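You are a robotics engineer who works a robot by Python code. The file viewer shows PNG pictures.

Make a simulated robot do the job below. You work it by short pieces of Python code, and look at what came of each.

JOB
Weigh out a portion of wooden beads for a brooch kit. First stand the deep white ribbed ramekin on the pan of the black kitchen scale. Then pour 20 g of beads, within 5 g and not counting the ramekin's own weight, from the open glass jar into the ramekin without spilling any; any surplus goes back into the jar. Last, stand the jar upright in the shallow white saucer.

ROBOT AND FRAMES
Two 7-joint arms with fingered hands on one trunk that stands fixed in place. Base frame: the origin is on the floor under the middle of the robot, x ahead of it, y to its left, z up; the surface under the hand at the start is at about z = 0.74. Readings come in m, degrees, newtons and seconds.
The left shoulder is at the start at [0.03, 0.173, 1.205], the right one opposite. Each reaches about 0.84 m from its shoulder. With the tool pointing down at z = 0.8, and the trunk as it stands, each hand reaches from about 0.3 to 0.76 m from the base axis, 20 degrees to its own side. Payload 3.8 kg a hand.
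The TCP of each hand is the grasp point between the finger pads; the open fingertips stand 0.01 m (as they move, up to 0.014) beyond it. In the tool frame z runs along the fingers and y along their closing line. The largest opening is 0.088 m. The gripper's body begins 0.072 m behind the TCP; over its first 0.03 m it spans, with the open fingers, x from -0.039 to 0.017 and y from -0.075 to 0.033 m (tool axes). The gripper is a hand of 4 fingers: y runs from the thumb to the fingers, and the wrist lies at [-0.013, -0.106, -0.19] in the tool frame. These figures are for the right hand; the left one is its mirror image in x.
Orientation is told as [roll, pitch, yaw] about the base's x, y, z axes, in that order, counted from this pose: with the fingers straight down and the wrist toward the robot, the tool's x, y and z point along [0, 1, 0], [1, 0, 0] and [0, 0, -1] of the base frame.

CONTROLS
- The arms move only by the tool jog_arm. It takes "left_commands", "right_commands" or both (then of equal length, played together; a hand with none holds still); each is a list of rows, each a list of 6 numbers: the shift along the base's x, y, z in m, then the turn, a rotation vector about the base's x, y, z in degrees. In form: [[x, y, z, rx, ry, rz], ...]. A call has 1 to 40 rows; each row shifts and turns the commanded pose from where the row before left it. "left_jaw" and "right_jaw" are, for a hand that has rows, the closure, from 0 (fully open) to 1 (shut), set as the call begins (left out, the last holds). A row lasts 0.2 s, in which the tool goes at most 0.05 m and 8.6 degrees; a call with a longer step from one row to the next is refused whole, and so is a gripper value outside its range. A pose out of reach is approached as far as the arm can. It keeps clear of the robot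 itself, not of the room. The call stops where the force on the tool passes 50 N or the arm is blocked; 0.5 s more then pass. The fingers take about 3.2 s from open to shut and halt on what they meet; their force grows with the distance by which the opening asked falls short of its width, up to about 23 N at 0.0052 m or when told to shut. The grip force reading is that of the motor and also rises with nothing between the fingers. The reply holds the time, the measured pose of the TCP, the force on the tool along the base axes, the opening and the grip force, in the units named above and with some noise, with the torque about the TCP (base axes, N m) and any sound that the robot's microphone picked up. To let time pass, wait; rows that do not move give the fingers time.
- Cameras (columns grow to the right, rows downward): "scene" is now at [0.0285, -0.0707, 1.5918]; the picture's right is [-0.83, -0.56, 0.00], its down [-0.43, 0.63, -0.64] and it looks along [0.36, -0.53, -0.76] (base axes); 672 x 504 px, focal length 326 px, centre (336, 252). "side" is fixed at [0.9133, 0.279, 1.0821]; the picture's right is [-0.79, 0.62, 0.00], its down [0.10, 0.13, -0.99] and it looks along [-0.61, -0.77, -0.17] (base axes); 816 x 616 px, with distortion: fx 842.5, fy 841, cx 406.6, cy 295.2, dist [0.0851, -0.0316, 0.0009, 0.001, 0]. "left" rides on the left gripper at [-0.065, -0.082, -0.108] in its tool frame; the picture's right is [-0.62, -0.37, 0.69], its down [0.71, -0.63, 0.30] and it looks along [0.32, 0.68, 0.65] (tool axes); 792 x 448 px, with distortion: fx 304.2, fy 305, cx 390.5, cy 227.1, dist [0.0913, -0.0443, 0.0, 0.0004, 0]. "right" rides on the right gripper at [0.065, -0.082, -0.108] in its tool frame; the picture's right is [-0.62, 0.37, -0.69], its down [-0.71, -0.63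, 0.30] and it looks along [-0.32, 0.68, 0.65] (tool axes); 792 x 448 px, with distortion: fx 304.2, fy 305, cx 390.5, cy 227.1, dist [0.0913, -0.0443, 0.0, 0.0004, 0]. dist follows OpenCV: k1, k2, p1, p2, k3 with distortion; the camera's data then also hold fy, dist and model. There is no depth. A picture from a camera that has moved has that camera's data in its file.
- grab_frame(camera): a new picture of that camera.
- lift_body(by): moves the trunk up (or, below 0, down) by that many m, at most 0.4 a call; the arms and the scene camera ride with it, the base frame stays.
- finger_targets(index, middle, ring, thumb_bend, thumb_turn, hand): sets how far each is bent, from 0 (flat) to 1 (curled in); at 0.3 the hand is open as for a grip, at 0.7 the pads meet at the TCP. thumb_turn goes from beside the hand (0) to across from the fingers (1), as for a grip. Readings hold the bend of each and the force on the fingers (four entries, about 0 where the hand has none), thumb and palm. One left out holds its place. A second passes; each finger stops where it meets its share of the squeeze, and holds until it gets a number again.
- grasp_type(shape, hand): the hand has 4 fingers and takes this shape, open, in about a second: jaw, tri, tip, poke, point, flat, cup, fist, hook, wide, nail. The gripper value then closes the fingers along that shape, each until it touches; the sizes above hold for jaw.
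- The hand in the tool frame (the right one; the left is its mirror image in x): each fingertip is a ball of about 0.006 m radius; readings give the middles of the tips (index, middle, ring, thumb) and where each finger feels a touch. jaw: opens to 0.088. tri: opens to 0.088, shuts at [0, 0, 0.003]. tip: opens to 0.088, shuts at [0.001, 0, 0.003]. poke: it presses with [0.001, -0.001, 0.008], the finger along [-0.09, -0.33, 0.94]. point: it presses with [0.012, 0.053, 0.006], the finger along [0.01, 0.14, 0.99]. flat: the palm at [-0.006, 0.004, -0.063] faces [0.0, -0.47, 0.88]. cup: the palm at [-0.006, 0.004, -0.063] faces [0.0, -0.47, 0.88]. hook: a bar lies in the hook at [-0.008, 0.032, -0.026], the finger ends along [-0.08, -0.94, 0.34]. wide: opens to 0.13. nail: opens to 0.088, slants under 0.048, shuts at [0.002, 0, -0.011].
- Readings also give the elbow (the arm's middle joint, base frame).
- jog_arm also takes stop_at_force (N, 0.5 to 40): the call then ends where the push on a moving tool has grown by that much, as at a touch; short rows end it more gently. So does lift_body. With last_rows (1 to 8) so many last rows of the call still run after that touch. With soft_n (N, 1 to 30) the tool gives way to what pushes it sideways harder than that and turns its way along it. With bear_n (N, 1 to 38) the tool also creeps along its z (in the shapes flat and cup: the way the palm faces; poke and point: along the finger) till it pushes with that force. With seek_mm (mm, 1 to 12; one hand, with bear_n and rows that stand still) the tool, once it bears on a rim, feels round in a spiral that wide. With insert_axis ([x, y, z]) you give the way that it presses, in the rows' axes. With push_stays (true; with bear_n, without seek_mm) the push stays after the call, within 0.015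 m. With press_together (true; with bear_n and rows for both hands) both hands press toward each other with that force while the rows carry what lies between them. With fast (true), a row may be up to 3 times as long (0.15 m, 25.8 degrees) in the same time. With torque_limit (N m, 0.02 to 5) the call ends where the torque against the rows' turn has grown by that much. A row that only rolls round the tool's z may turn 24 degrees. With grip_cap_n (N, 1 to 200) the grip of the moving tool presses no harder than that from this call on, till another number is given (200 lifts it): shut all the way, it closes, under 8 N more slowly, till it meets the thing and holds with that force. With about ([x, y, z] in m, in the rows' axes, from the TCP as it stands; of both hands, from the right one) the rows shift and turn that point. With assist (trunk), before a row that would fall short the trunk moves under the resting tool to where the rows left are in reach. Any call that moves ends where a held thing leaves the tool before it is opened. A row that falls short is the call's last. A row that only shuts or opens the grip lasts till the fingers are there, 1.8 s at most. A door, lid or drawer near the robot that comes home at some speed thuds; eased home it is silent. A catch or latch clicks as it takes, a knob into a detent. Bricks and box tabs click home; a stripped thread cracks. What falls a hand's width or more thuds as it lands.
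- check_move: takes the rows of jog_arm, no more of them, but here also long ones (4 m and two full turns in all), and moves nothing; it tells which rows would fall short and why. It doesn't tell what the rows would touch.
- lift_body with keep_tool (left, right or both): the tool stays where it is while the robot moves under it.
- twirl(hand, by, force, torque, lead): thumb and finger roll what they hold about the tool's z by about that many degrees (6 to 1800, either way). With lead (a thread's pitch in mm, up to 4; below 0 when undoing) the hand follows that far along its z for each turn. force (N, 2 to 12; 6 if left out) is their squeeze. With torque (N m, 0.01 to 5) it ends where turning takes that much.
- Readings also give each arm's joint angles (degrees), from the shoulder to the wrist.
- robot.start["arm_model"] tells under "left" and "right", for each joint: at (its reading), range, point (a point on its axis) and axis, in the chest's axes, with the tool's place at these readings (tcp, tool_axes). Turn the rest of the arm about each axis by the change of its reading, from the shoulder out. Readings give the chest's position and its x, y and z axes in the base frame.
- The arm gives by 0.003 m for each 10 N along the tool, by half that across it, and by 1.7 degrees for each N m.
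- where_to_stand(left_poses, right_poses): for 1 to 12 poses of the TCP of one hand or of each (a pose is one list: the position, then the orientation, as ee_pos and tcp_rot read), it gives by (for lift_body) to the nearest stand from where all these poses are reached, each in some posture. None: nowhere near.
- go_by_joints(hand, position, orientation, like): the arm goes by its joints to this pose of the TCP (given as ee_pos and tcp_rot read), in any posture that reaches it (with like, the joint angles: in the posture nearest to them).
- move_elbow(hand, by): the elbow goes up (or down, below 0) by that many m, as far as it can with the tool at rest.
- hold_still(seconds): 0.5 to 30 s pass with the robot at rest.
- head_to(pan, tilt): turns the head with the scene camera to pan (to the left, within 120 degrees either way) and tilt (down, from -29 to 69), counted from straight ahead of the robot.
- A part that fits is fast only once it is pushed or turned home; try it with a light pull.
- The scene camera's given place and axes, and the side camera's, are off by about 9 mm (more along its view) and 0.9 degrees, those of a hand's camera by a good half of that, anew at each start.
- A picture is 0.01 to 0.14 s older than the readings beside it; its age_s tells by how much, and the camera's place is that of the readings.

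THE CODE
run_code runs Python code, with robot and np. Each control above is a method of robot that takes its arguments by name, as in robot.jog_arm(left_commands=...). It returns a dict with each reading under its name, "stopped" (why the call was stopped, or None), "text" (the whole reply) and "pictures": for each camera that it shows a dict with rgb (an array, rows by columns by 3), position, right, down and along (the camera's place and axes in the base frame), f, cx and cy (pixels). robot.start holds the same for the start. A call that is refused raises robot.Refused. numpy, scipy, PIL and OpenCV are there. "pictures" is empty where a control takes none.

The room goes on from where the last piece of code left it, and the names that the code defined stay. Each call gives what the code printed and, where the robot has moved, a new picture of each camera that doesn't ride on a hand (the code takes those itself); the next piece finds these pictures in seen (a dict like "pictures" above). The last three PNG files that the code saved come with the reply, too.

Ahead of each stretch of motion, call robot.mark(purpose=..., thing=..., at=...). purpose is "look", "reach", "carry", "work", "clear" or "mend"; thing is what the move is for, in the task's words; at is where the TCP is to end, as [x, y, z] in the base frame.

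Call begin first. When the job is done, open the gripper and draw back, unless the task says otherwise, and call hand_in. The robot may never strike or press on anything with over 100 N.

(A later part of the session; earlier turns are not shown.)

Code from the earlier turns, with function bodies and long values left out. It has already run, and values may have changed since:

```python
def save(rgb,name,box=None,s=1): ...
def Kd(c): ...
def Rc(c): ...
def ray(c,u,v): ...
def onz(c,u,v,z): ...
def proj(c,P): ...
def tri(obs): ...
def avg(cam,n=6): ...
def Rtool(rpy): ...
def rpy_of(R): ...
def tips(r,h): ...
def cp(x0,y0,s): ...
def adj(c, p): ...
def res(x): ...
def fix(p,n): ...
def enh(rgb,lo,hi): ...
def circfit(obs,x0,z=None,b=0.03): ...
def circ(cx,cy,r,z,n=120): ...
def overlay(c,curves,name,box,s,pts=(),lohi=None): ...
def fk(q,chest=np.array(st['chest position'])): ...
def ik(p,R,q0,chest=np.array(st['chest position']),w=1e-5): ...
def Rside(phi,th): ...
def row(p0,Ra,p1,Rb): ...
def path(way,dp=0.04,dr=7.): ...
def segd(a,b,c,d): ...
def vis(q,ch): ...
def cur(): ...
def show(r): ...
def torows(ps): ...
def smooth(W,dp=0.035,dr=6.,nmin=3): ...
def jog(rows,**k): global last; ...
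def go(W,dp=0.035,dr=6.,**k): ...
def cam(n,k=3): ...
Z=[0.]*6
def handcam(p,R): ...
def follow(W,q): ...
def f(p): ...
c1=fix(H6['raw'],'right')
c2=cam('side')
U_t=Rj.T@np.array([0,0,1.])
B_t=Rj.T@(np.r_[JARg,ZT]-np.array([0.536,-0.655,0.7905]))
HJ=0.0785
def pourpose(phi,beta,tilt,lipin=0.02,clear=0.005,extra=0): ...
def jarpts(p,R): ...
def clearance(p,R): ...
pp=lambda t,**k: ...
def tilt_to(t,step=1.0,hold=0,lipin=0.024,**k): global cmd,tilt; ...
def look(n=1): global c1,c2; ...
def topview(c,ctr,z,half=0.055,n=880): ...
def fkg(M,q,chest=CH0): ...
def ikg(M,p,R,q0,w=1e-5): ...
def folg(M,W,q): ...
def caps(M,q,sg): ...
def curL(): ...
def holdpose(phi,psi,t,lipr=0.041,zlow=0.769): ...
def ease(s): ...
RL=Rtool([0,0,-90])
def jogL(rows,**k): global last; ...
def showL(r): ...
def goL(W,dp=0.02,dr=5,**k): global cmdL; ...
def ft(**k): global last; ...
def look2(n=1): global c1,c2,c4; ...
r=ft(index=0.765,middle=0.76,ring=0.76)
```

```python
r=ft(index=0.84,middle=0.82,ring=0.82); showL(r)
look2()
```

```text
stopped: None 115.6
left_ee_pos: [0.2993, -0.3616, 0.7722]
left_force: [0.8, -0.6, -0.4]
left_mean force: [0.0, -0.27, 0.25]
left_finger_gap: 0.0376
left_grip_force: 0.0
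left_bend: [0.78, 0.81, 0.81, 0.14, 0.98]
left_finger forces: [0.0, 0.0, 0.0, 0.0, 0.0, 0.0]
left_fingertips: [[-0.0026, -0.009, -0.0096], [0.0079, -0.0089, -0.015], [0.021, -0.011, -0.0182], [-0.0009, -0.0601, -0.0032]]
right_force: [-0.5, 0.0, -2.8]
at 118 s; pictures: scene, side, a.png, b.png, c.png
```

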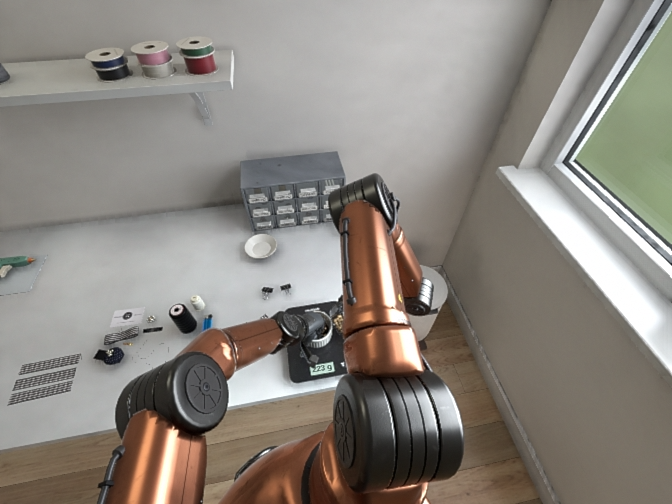

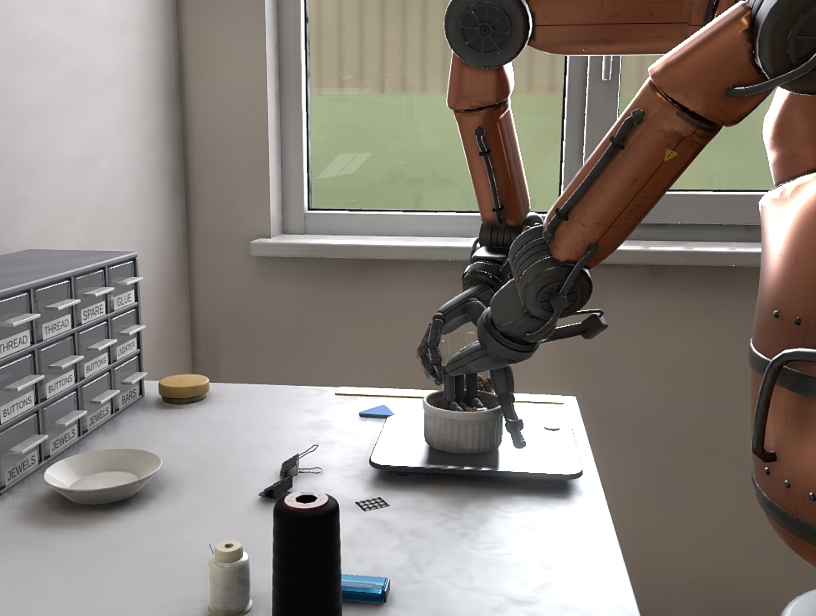

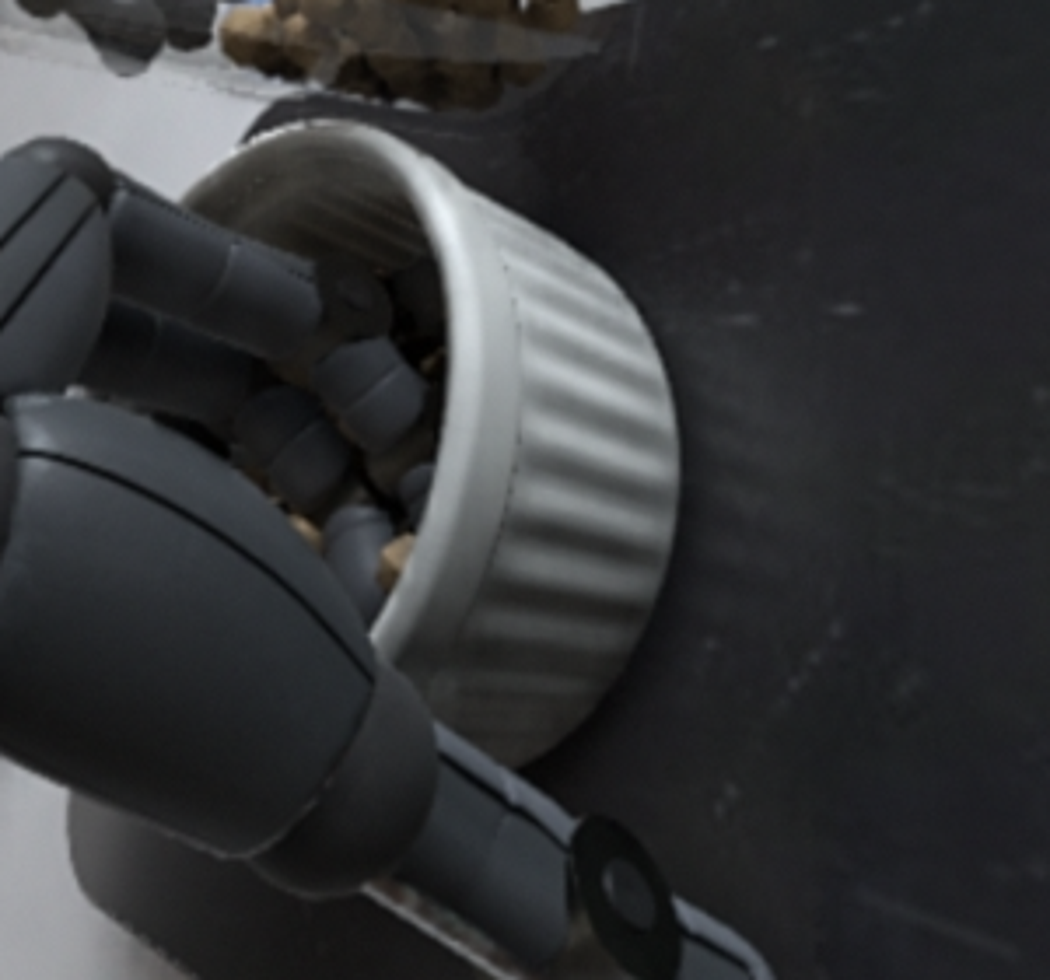

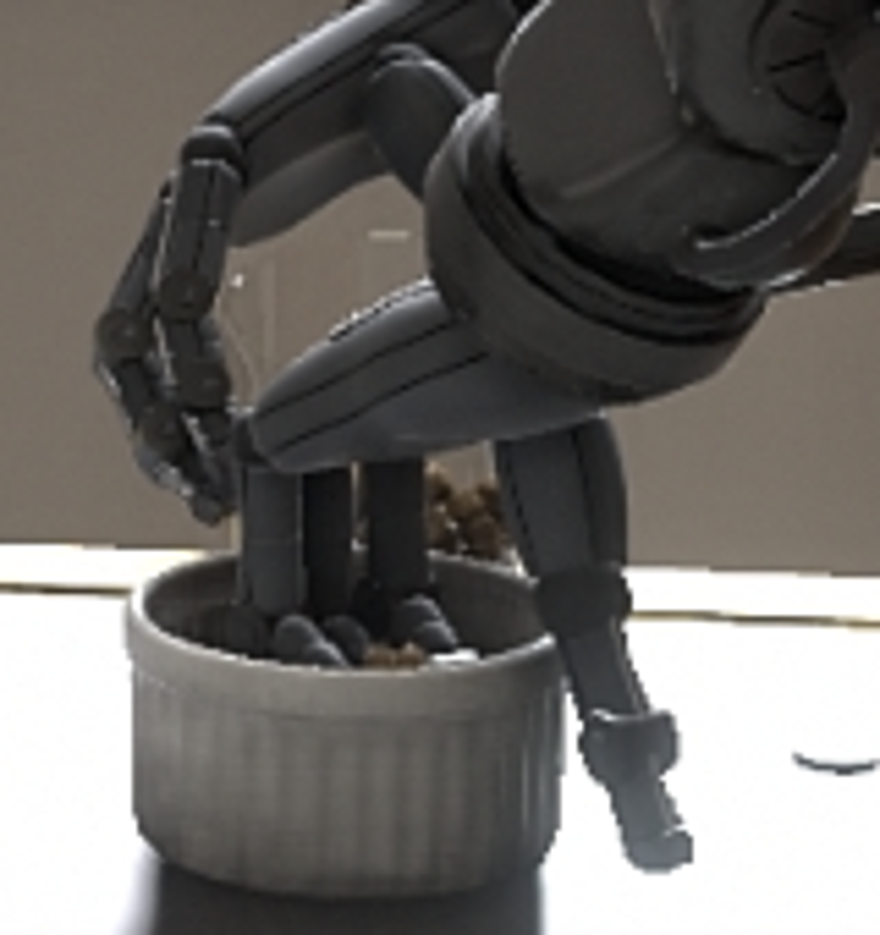

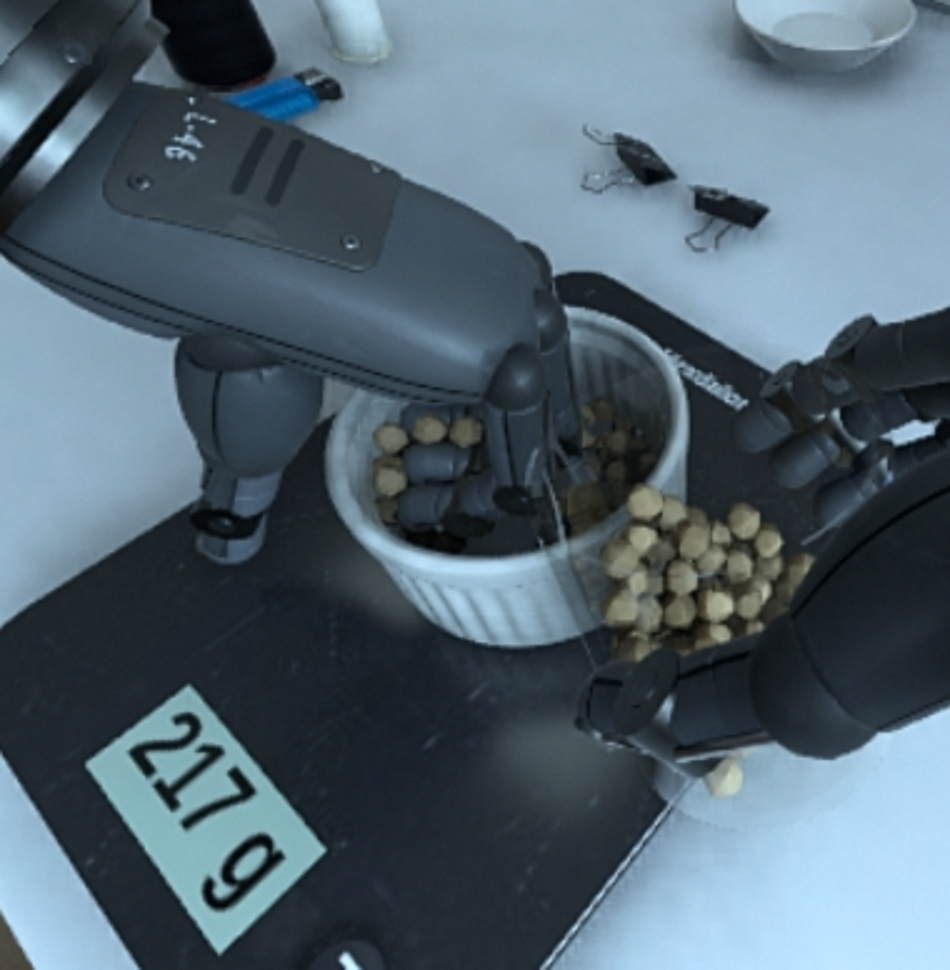

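```python
r=jogL([[0.0003,0.001,-0.0015,0,0,0]]*3,stop_at_force=4); showL(r)
def look3():
    global c1,c4
    c4,c1=cam('left',1),cam('right',1)
    overlay(c4,[],'a.png',(290,170,500,390),4);overlay(c1,[],'c.png',(110,100,420,448),3)
look3()
```

```text
stopped: None 120.1
left_ee_pos: [0.3002, -0.3584, 0.7668]
left_force: [-0.7, -1.9, -0.7]
left_finger_gap: 0.0358
left_grip_force: 0.6
left_bend: [0.84, 0.82, 0.82, 0.14, 0.98]
left_finger forces: [0.7, 0.0, 0.0, 0.0, 0.0, 0.1]
left_fingertips: [[-0.0036, -0.013, -0.0201], [0.0081, -0.0104, -0.0166], [0.0212, -0.0122, -0.021], [-0.0009, -0.0601, -0.0032]]
left_touch: [[-0.0069, -0.0186, -0.0166], -, -, -]
right_force: [-0.4, 0.6, -2.8]
at 122 s; pictures: scene, side, a.png, c.png
```

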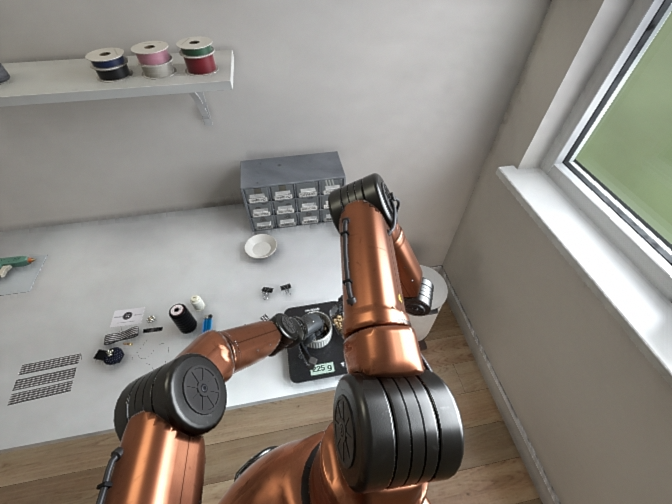

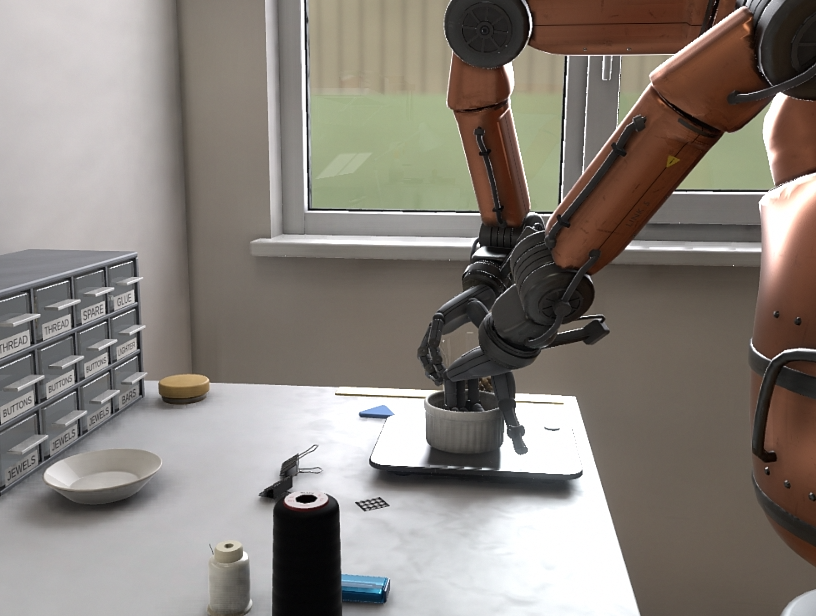

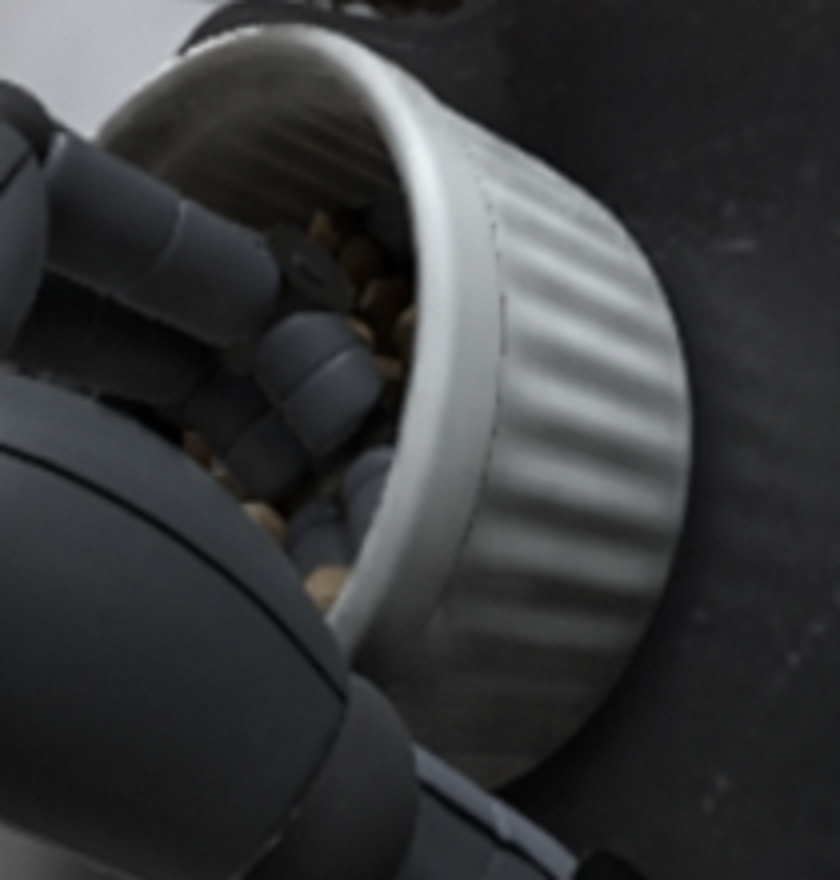

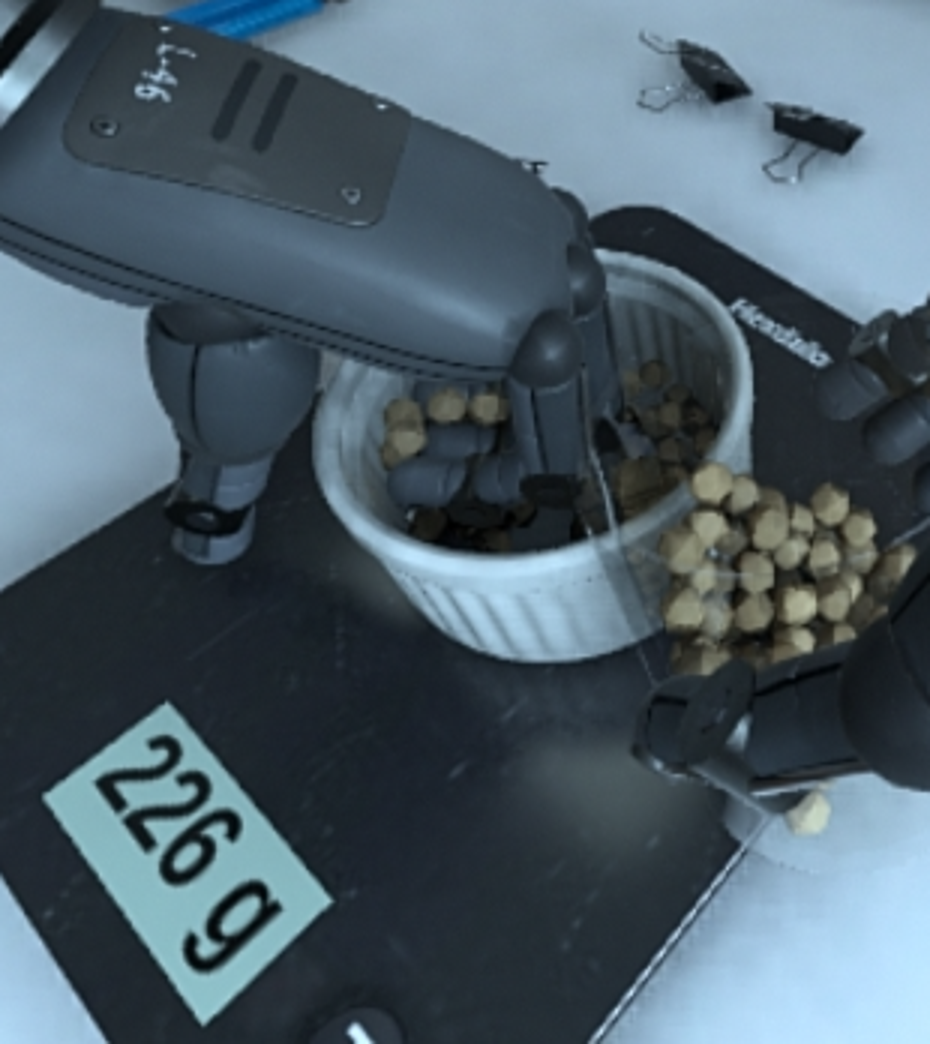

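```python
r=ft(index=0.86,middle=0.855,ring=0.845)
cmdL=(curL()[0],RL)
r=goL([(np.array([0.2995,-0.366,0.775]),RL),(np.array([0.298,-0.374,0.81]),RL)],0.007); showL(r)
look3()
```

```text
stopped: None 128.8
left_ee_pos: [0.2988, -0.3751, 0.8105]
left_force: [-0.5, -0.4, -0.3]
left_finger_gap: 0.0363
left_grip_force: 0.0
left_bend: [0.86, 0.85, 0.84, 0.14, 0.98]
left_finger forces: [0.1, 0.1, 0.0, 0.0, 0.1, 0.0]
left_fingertips: [[-0.0027, -0.0134, -0.0243], [0.0083, -0.0115, -0.024], [0.0198, -0.0125, -0.0247], [-0.0009, -0.0601, -0.0032]]
right_force: [-0.3, -0.1, -2.4]
at 129 s; pictures: scene, side, a.png, c.png
```

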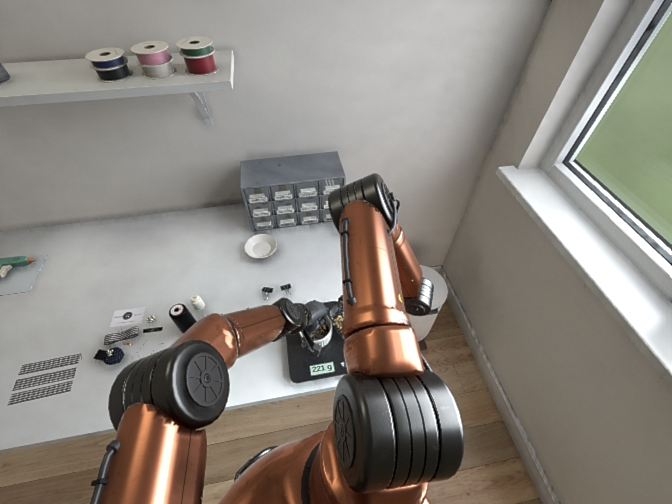

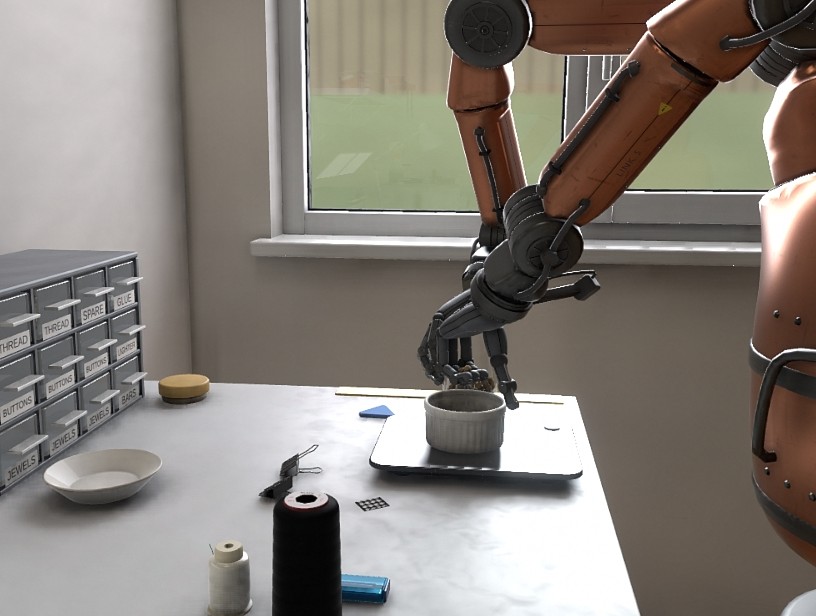

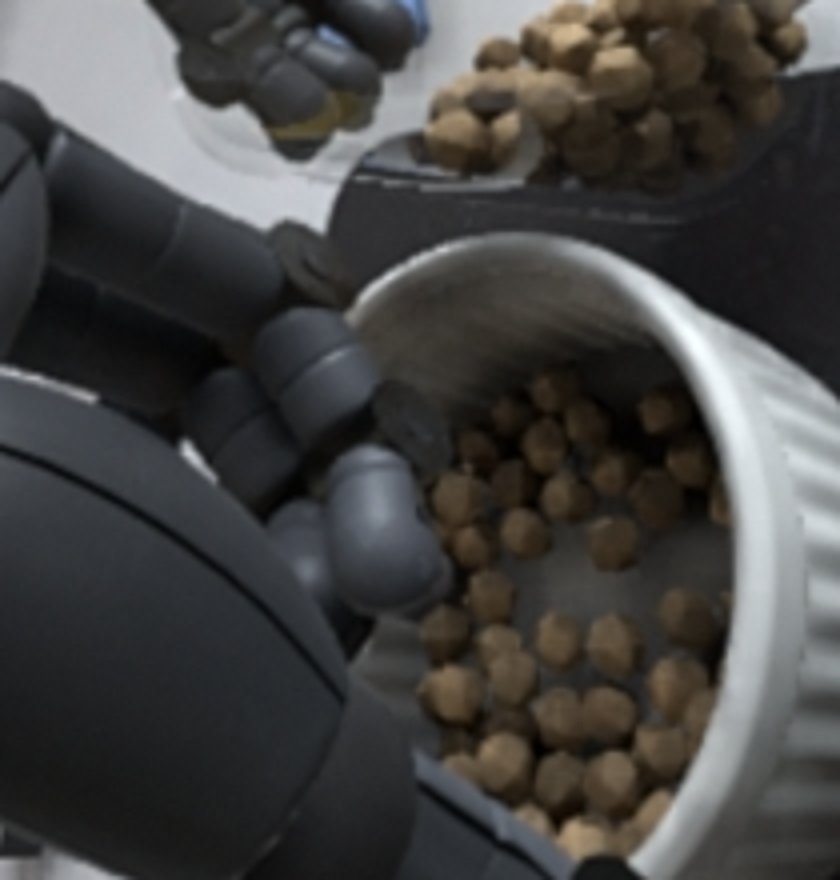

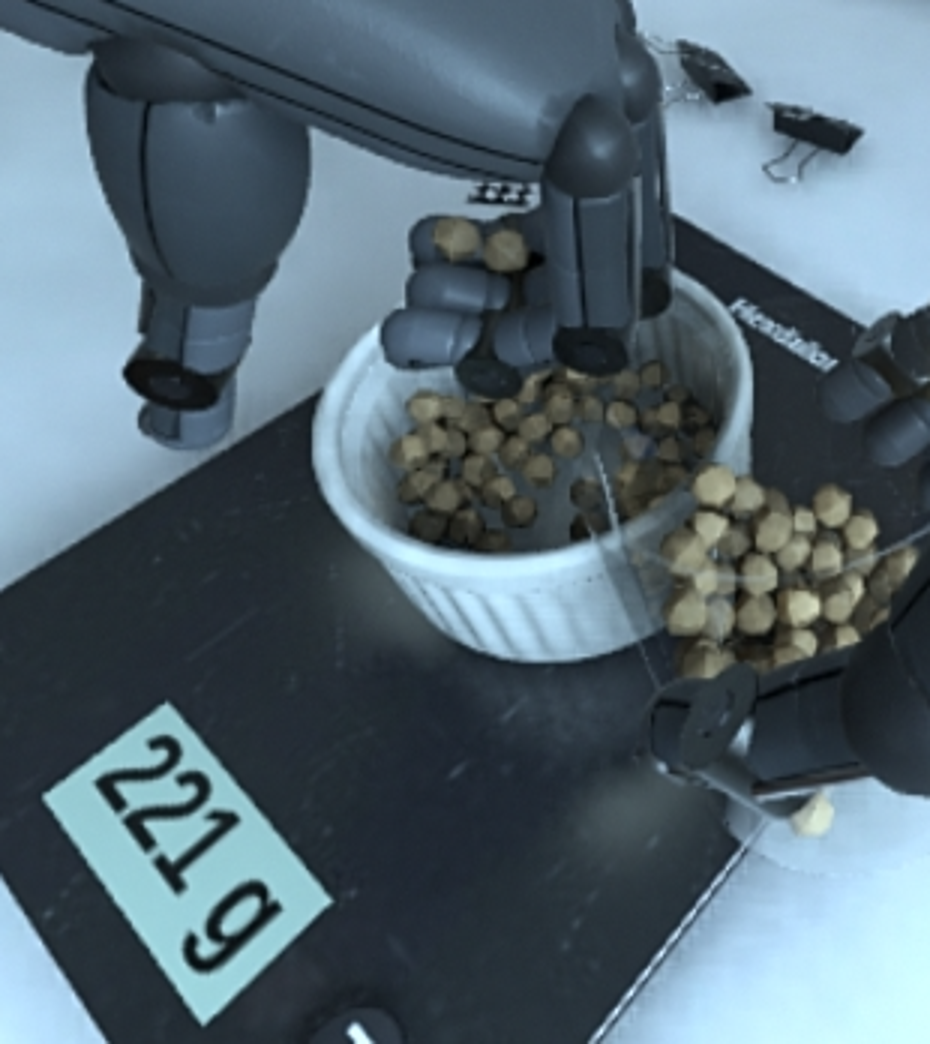

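```python
p,R=cur(); M=p+R@(B_t+U_t*HJ); print(M)
pD=np.array([M[0]-0.011,M[1]-0.006,0.875])
robot.mark(purpose='mend',thing='surplus wooden beads back into the jar',at=[float(v) for v in pD])
r=goL([(np.array([0.295,-0.378,0.855]),RL),(np.array([0.275,-0.40,0.874]),RL),(pD,RL)],0.012); showL(r)
def look4():
    global c1,c4,c2
    c4,c1,c2=cam('left',1),cam('right',1),cam('side',1); J=jarpts(*cur())
    overlay(c4,[J[-1]],'a.png',(250,110,560,400),3.4);overlay(c1,[J[-1]],'c.png',(110,20,520,448),2.5);overlay(c2,[J[-1]],'b.png',(400,260,560,440),5)
look4()
```

```text
[ 0.2588 -0.4253  0.8517]
stopped: None 131.9
left_ee_pos: [0.2464, -0.4314, 0.8759]
left_force: [-0.1, 0.0, -0.6]
left_finger_gap: 0.0363
left_grip_force: 0.1
left_bend: [0.86, 0.85, 0.84, 0.14, 0.99]
left_finger forces: [0.0, 0.0, 0.1, 0.0, 0.0, 0.0]
left_fingertips: [[-0.0027, -0.0134, -0.0243], [0.0083, -0.0115, -0.024], [0.0198, -0.0125, -0.0247], [-0.0009, -0.0601, -0.0032]]
right_force: [-1.2, -0.2, -2.5]
at 132 s; pictures: scene, side, a.png, c.png, b.png
```

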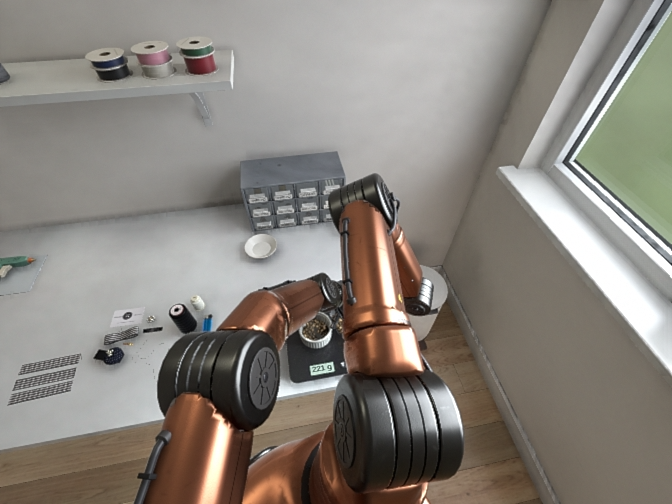

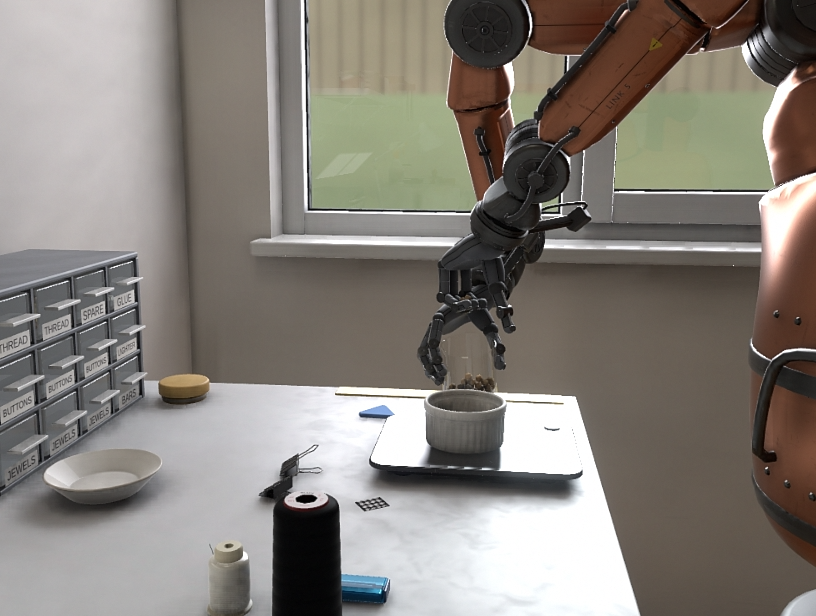

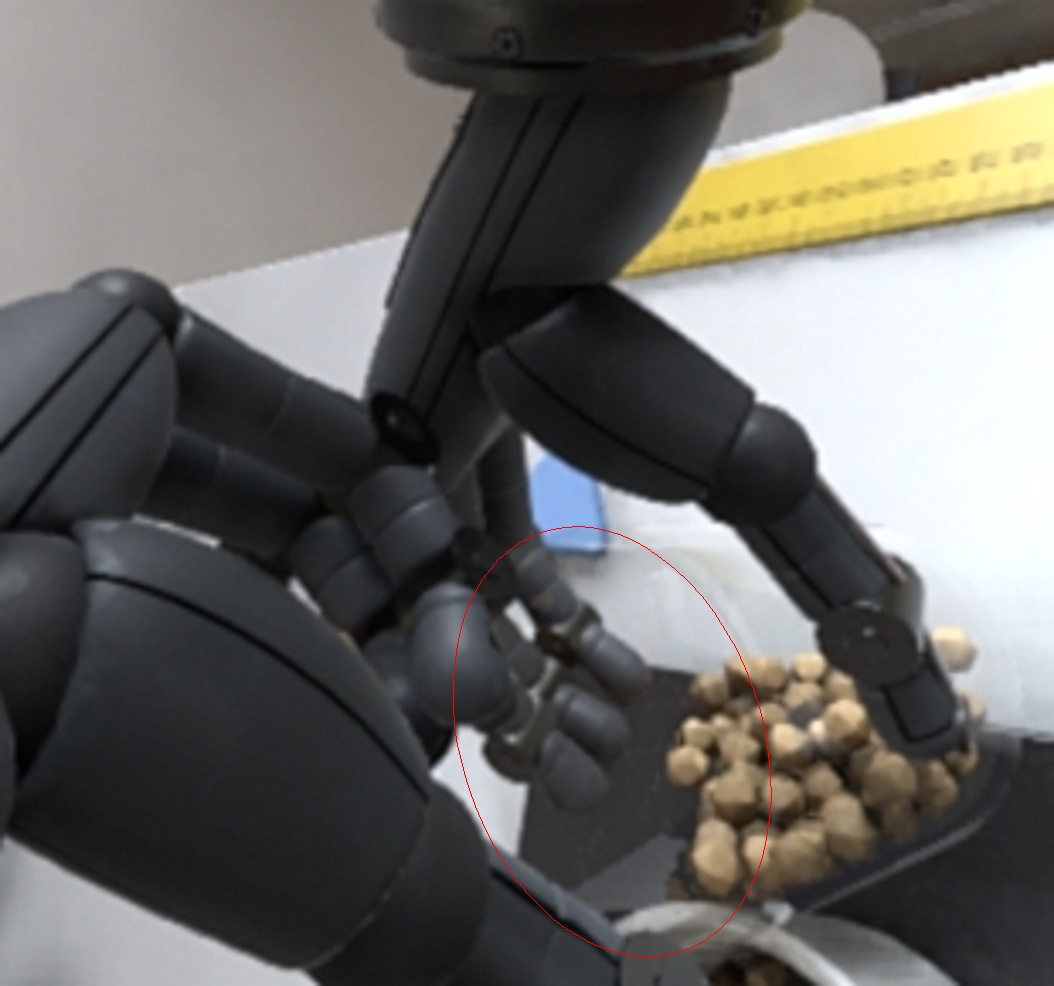

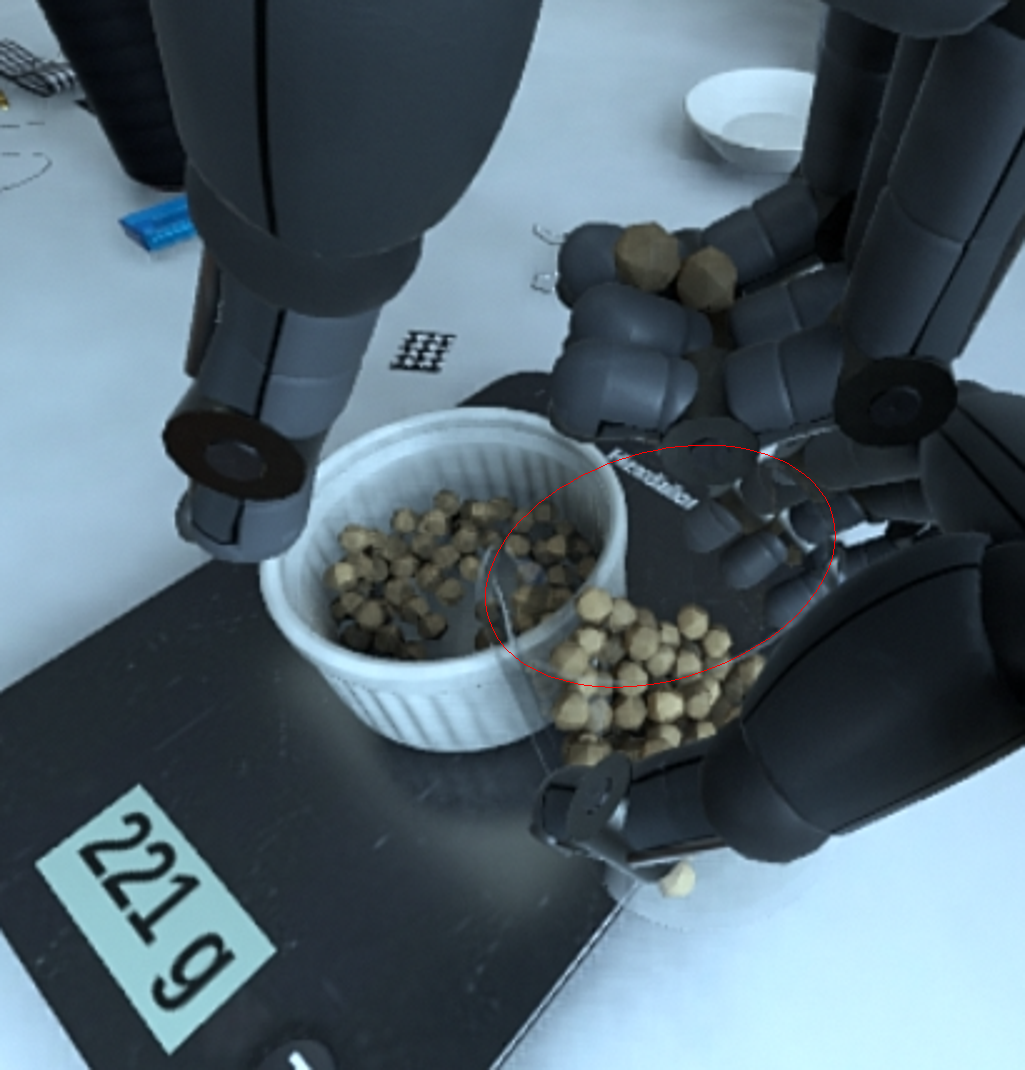

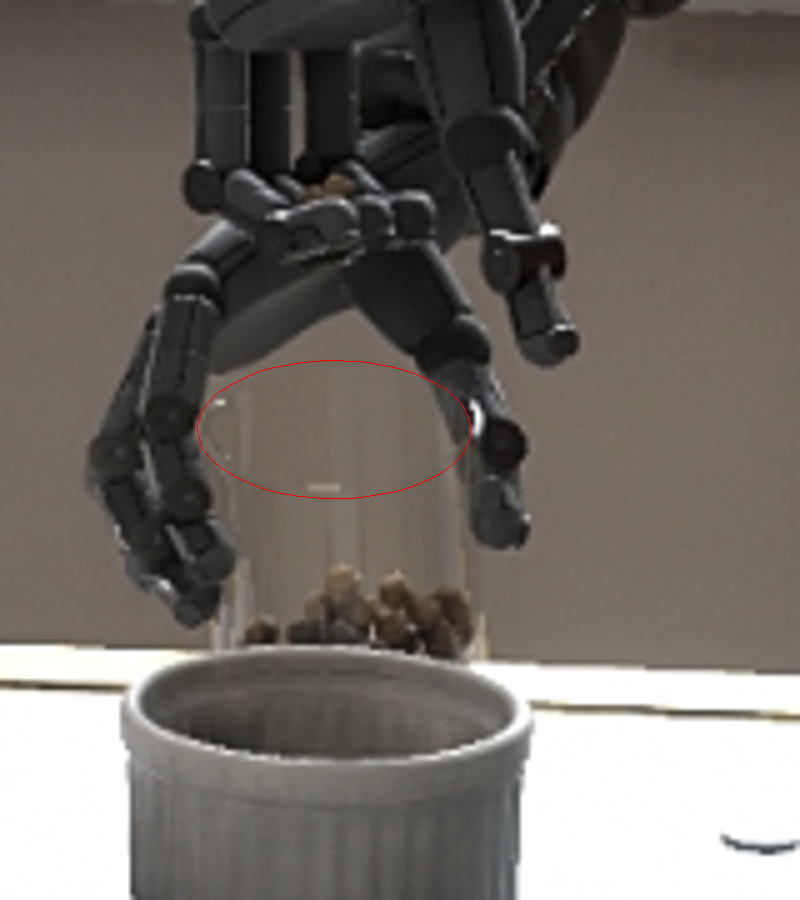

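```python
r=ft(index=0.70,middle=0.69,ring=0.70); showL(r)
look4()
```

```text
stopped: None 133.2
left_ee_pos: [0.2473, -0.4318, 0.877]
left_force: [-0.3, 0.4, -0.2]
left_mean force: [0.02, 0.15, -0.17]
left_finger_gap: 0.0366
left_grip_force: 0.1
left_bend: [0.82, 0.77, 0.77, 0.11, 0.98]
left_finger forces: [0.0, 0.0, 0.0, 0.0, 0.0, 0.0]
left_fingertips: [[-0.0034, -0.0105, -0.0162], [0.0087, -0.0021, -0.0108], [0.0218, -0.003, -0.0128], [-0.0008, -0.0606, -0.0028]]
right_force: [-1.1, 1.1, -2.5]
at 135 s; pictures: scene, side, a.png, c.png, b.png
```

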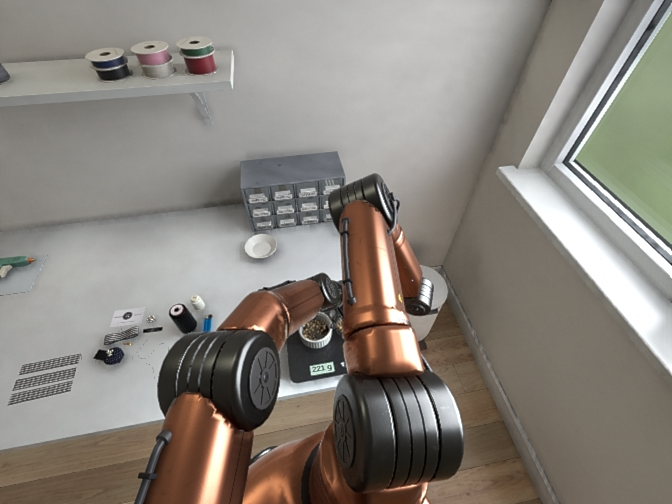

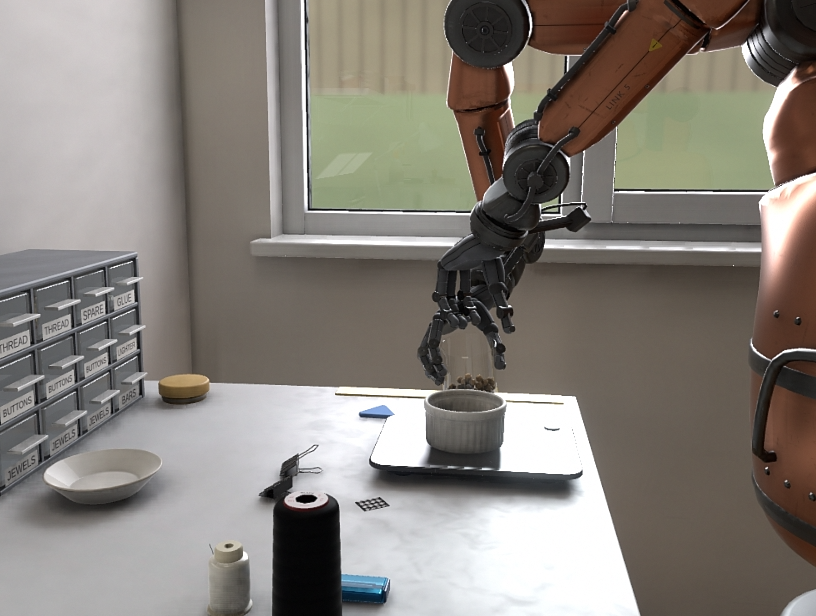

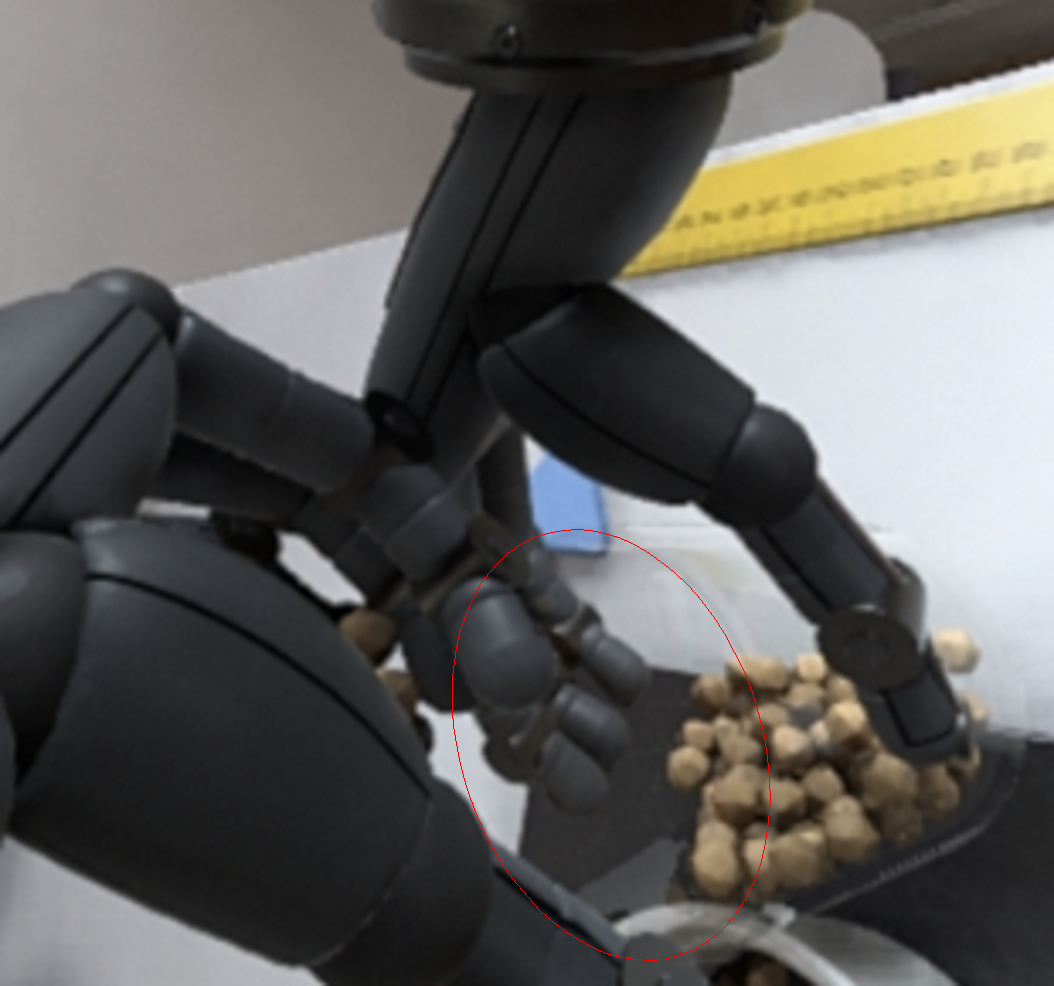

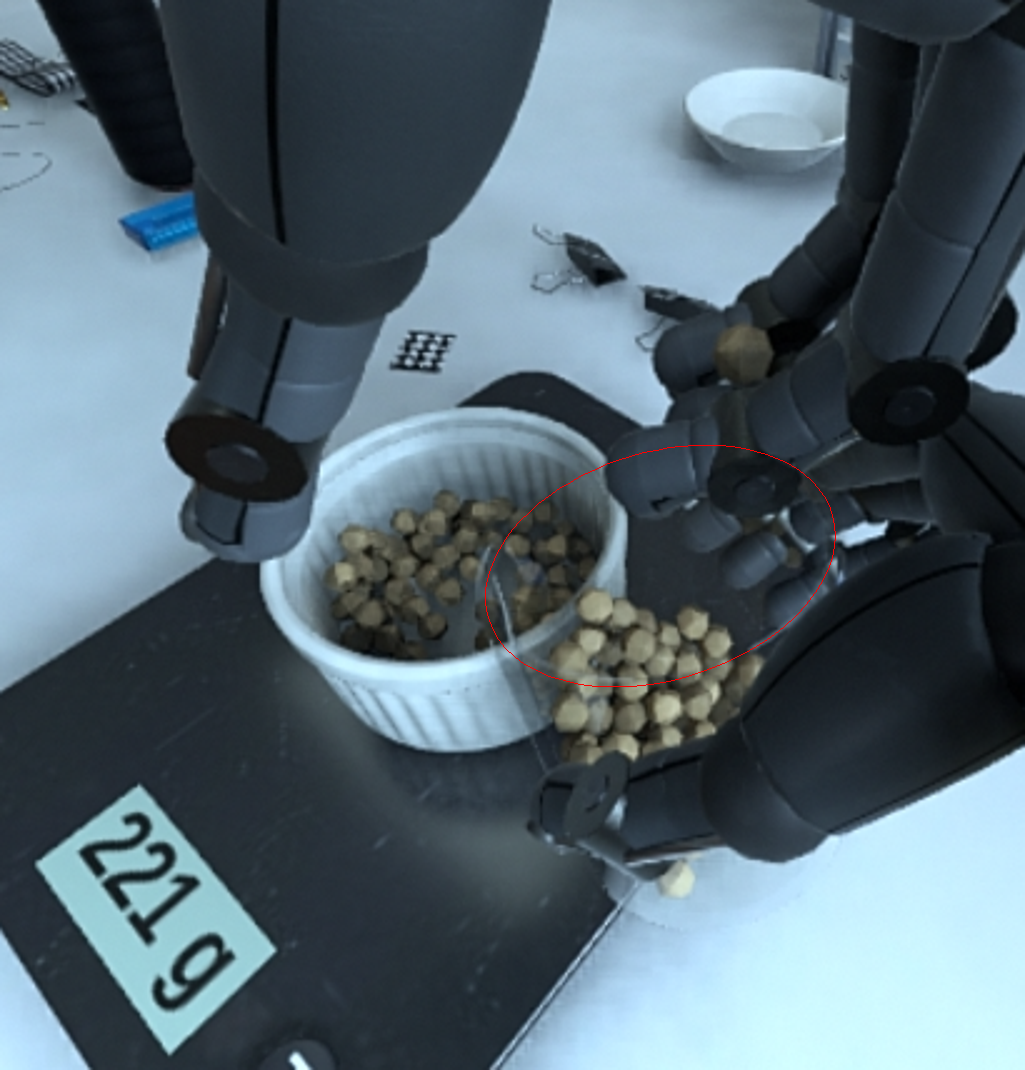

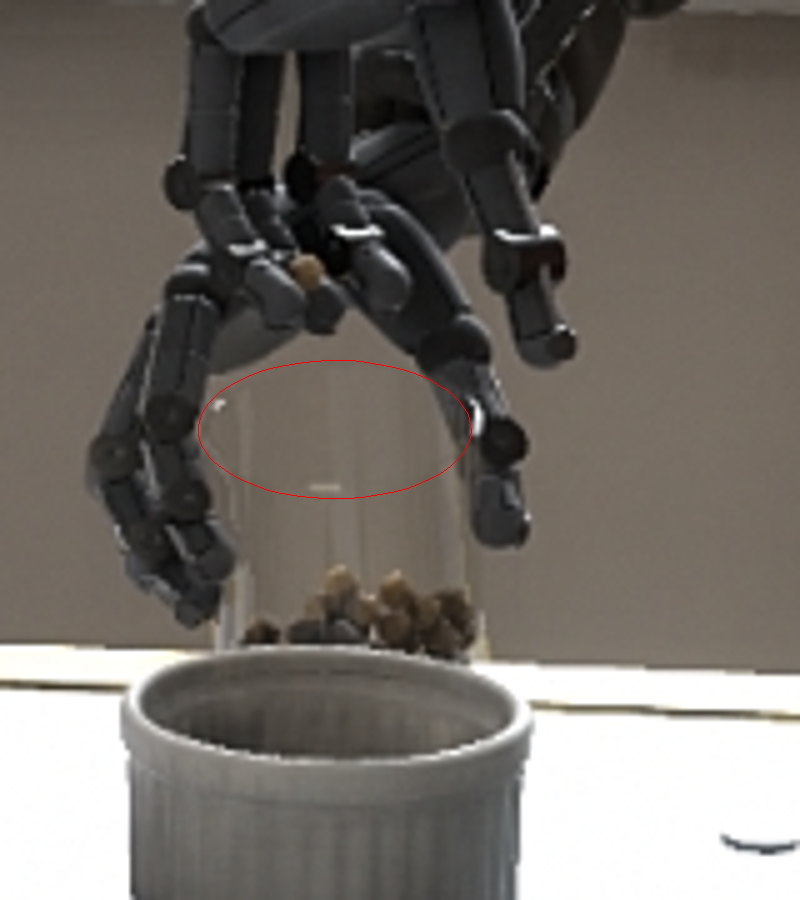

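```python
look4()
```

```text
at 136 s; pictures: a.png, c.png, b.png
```

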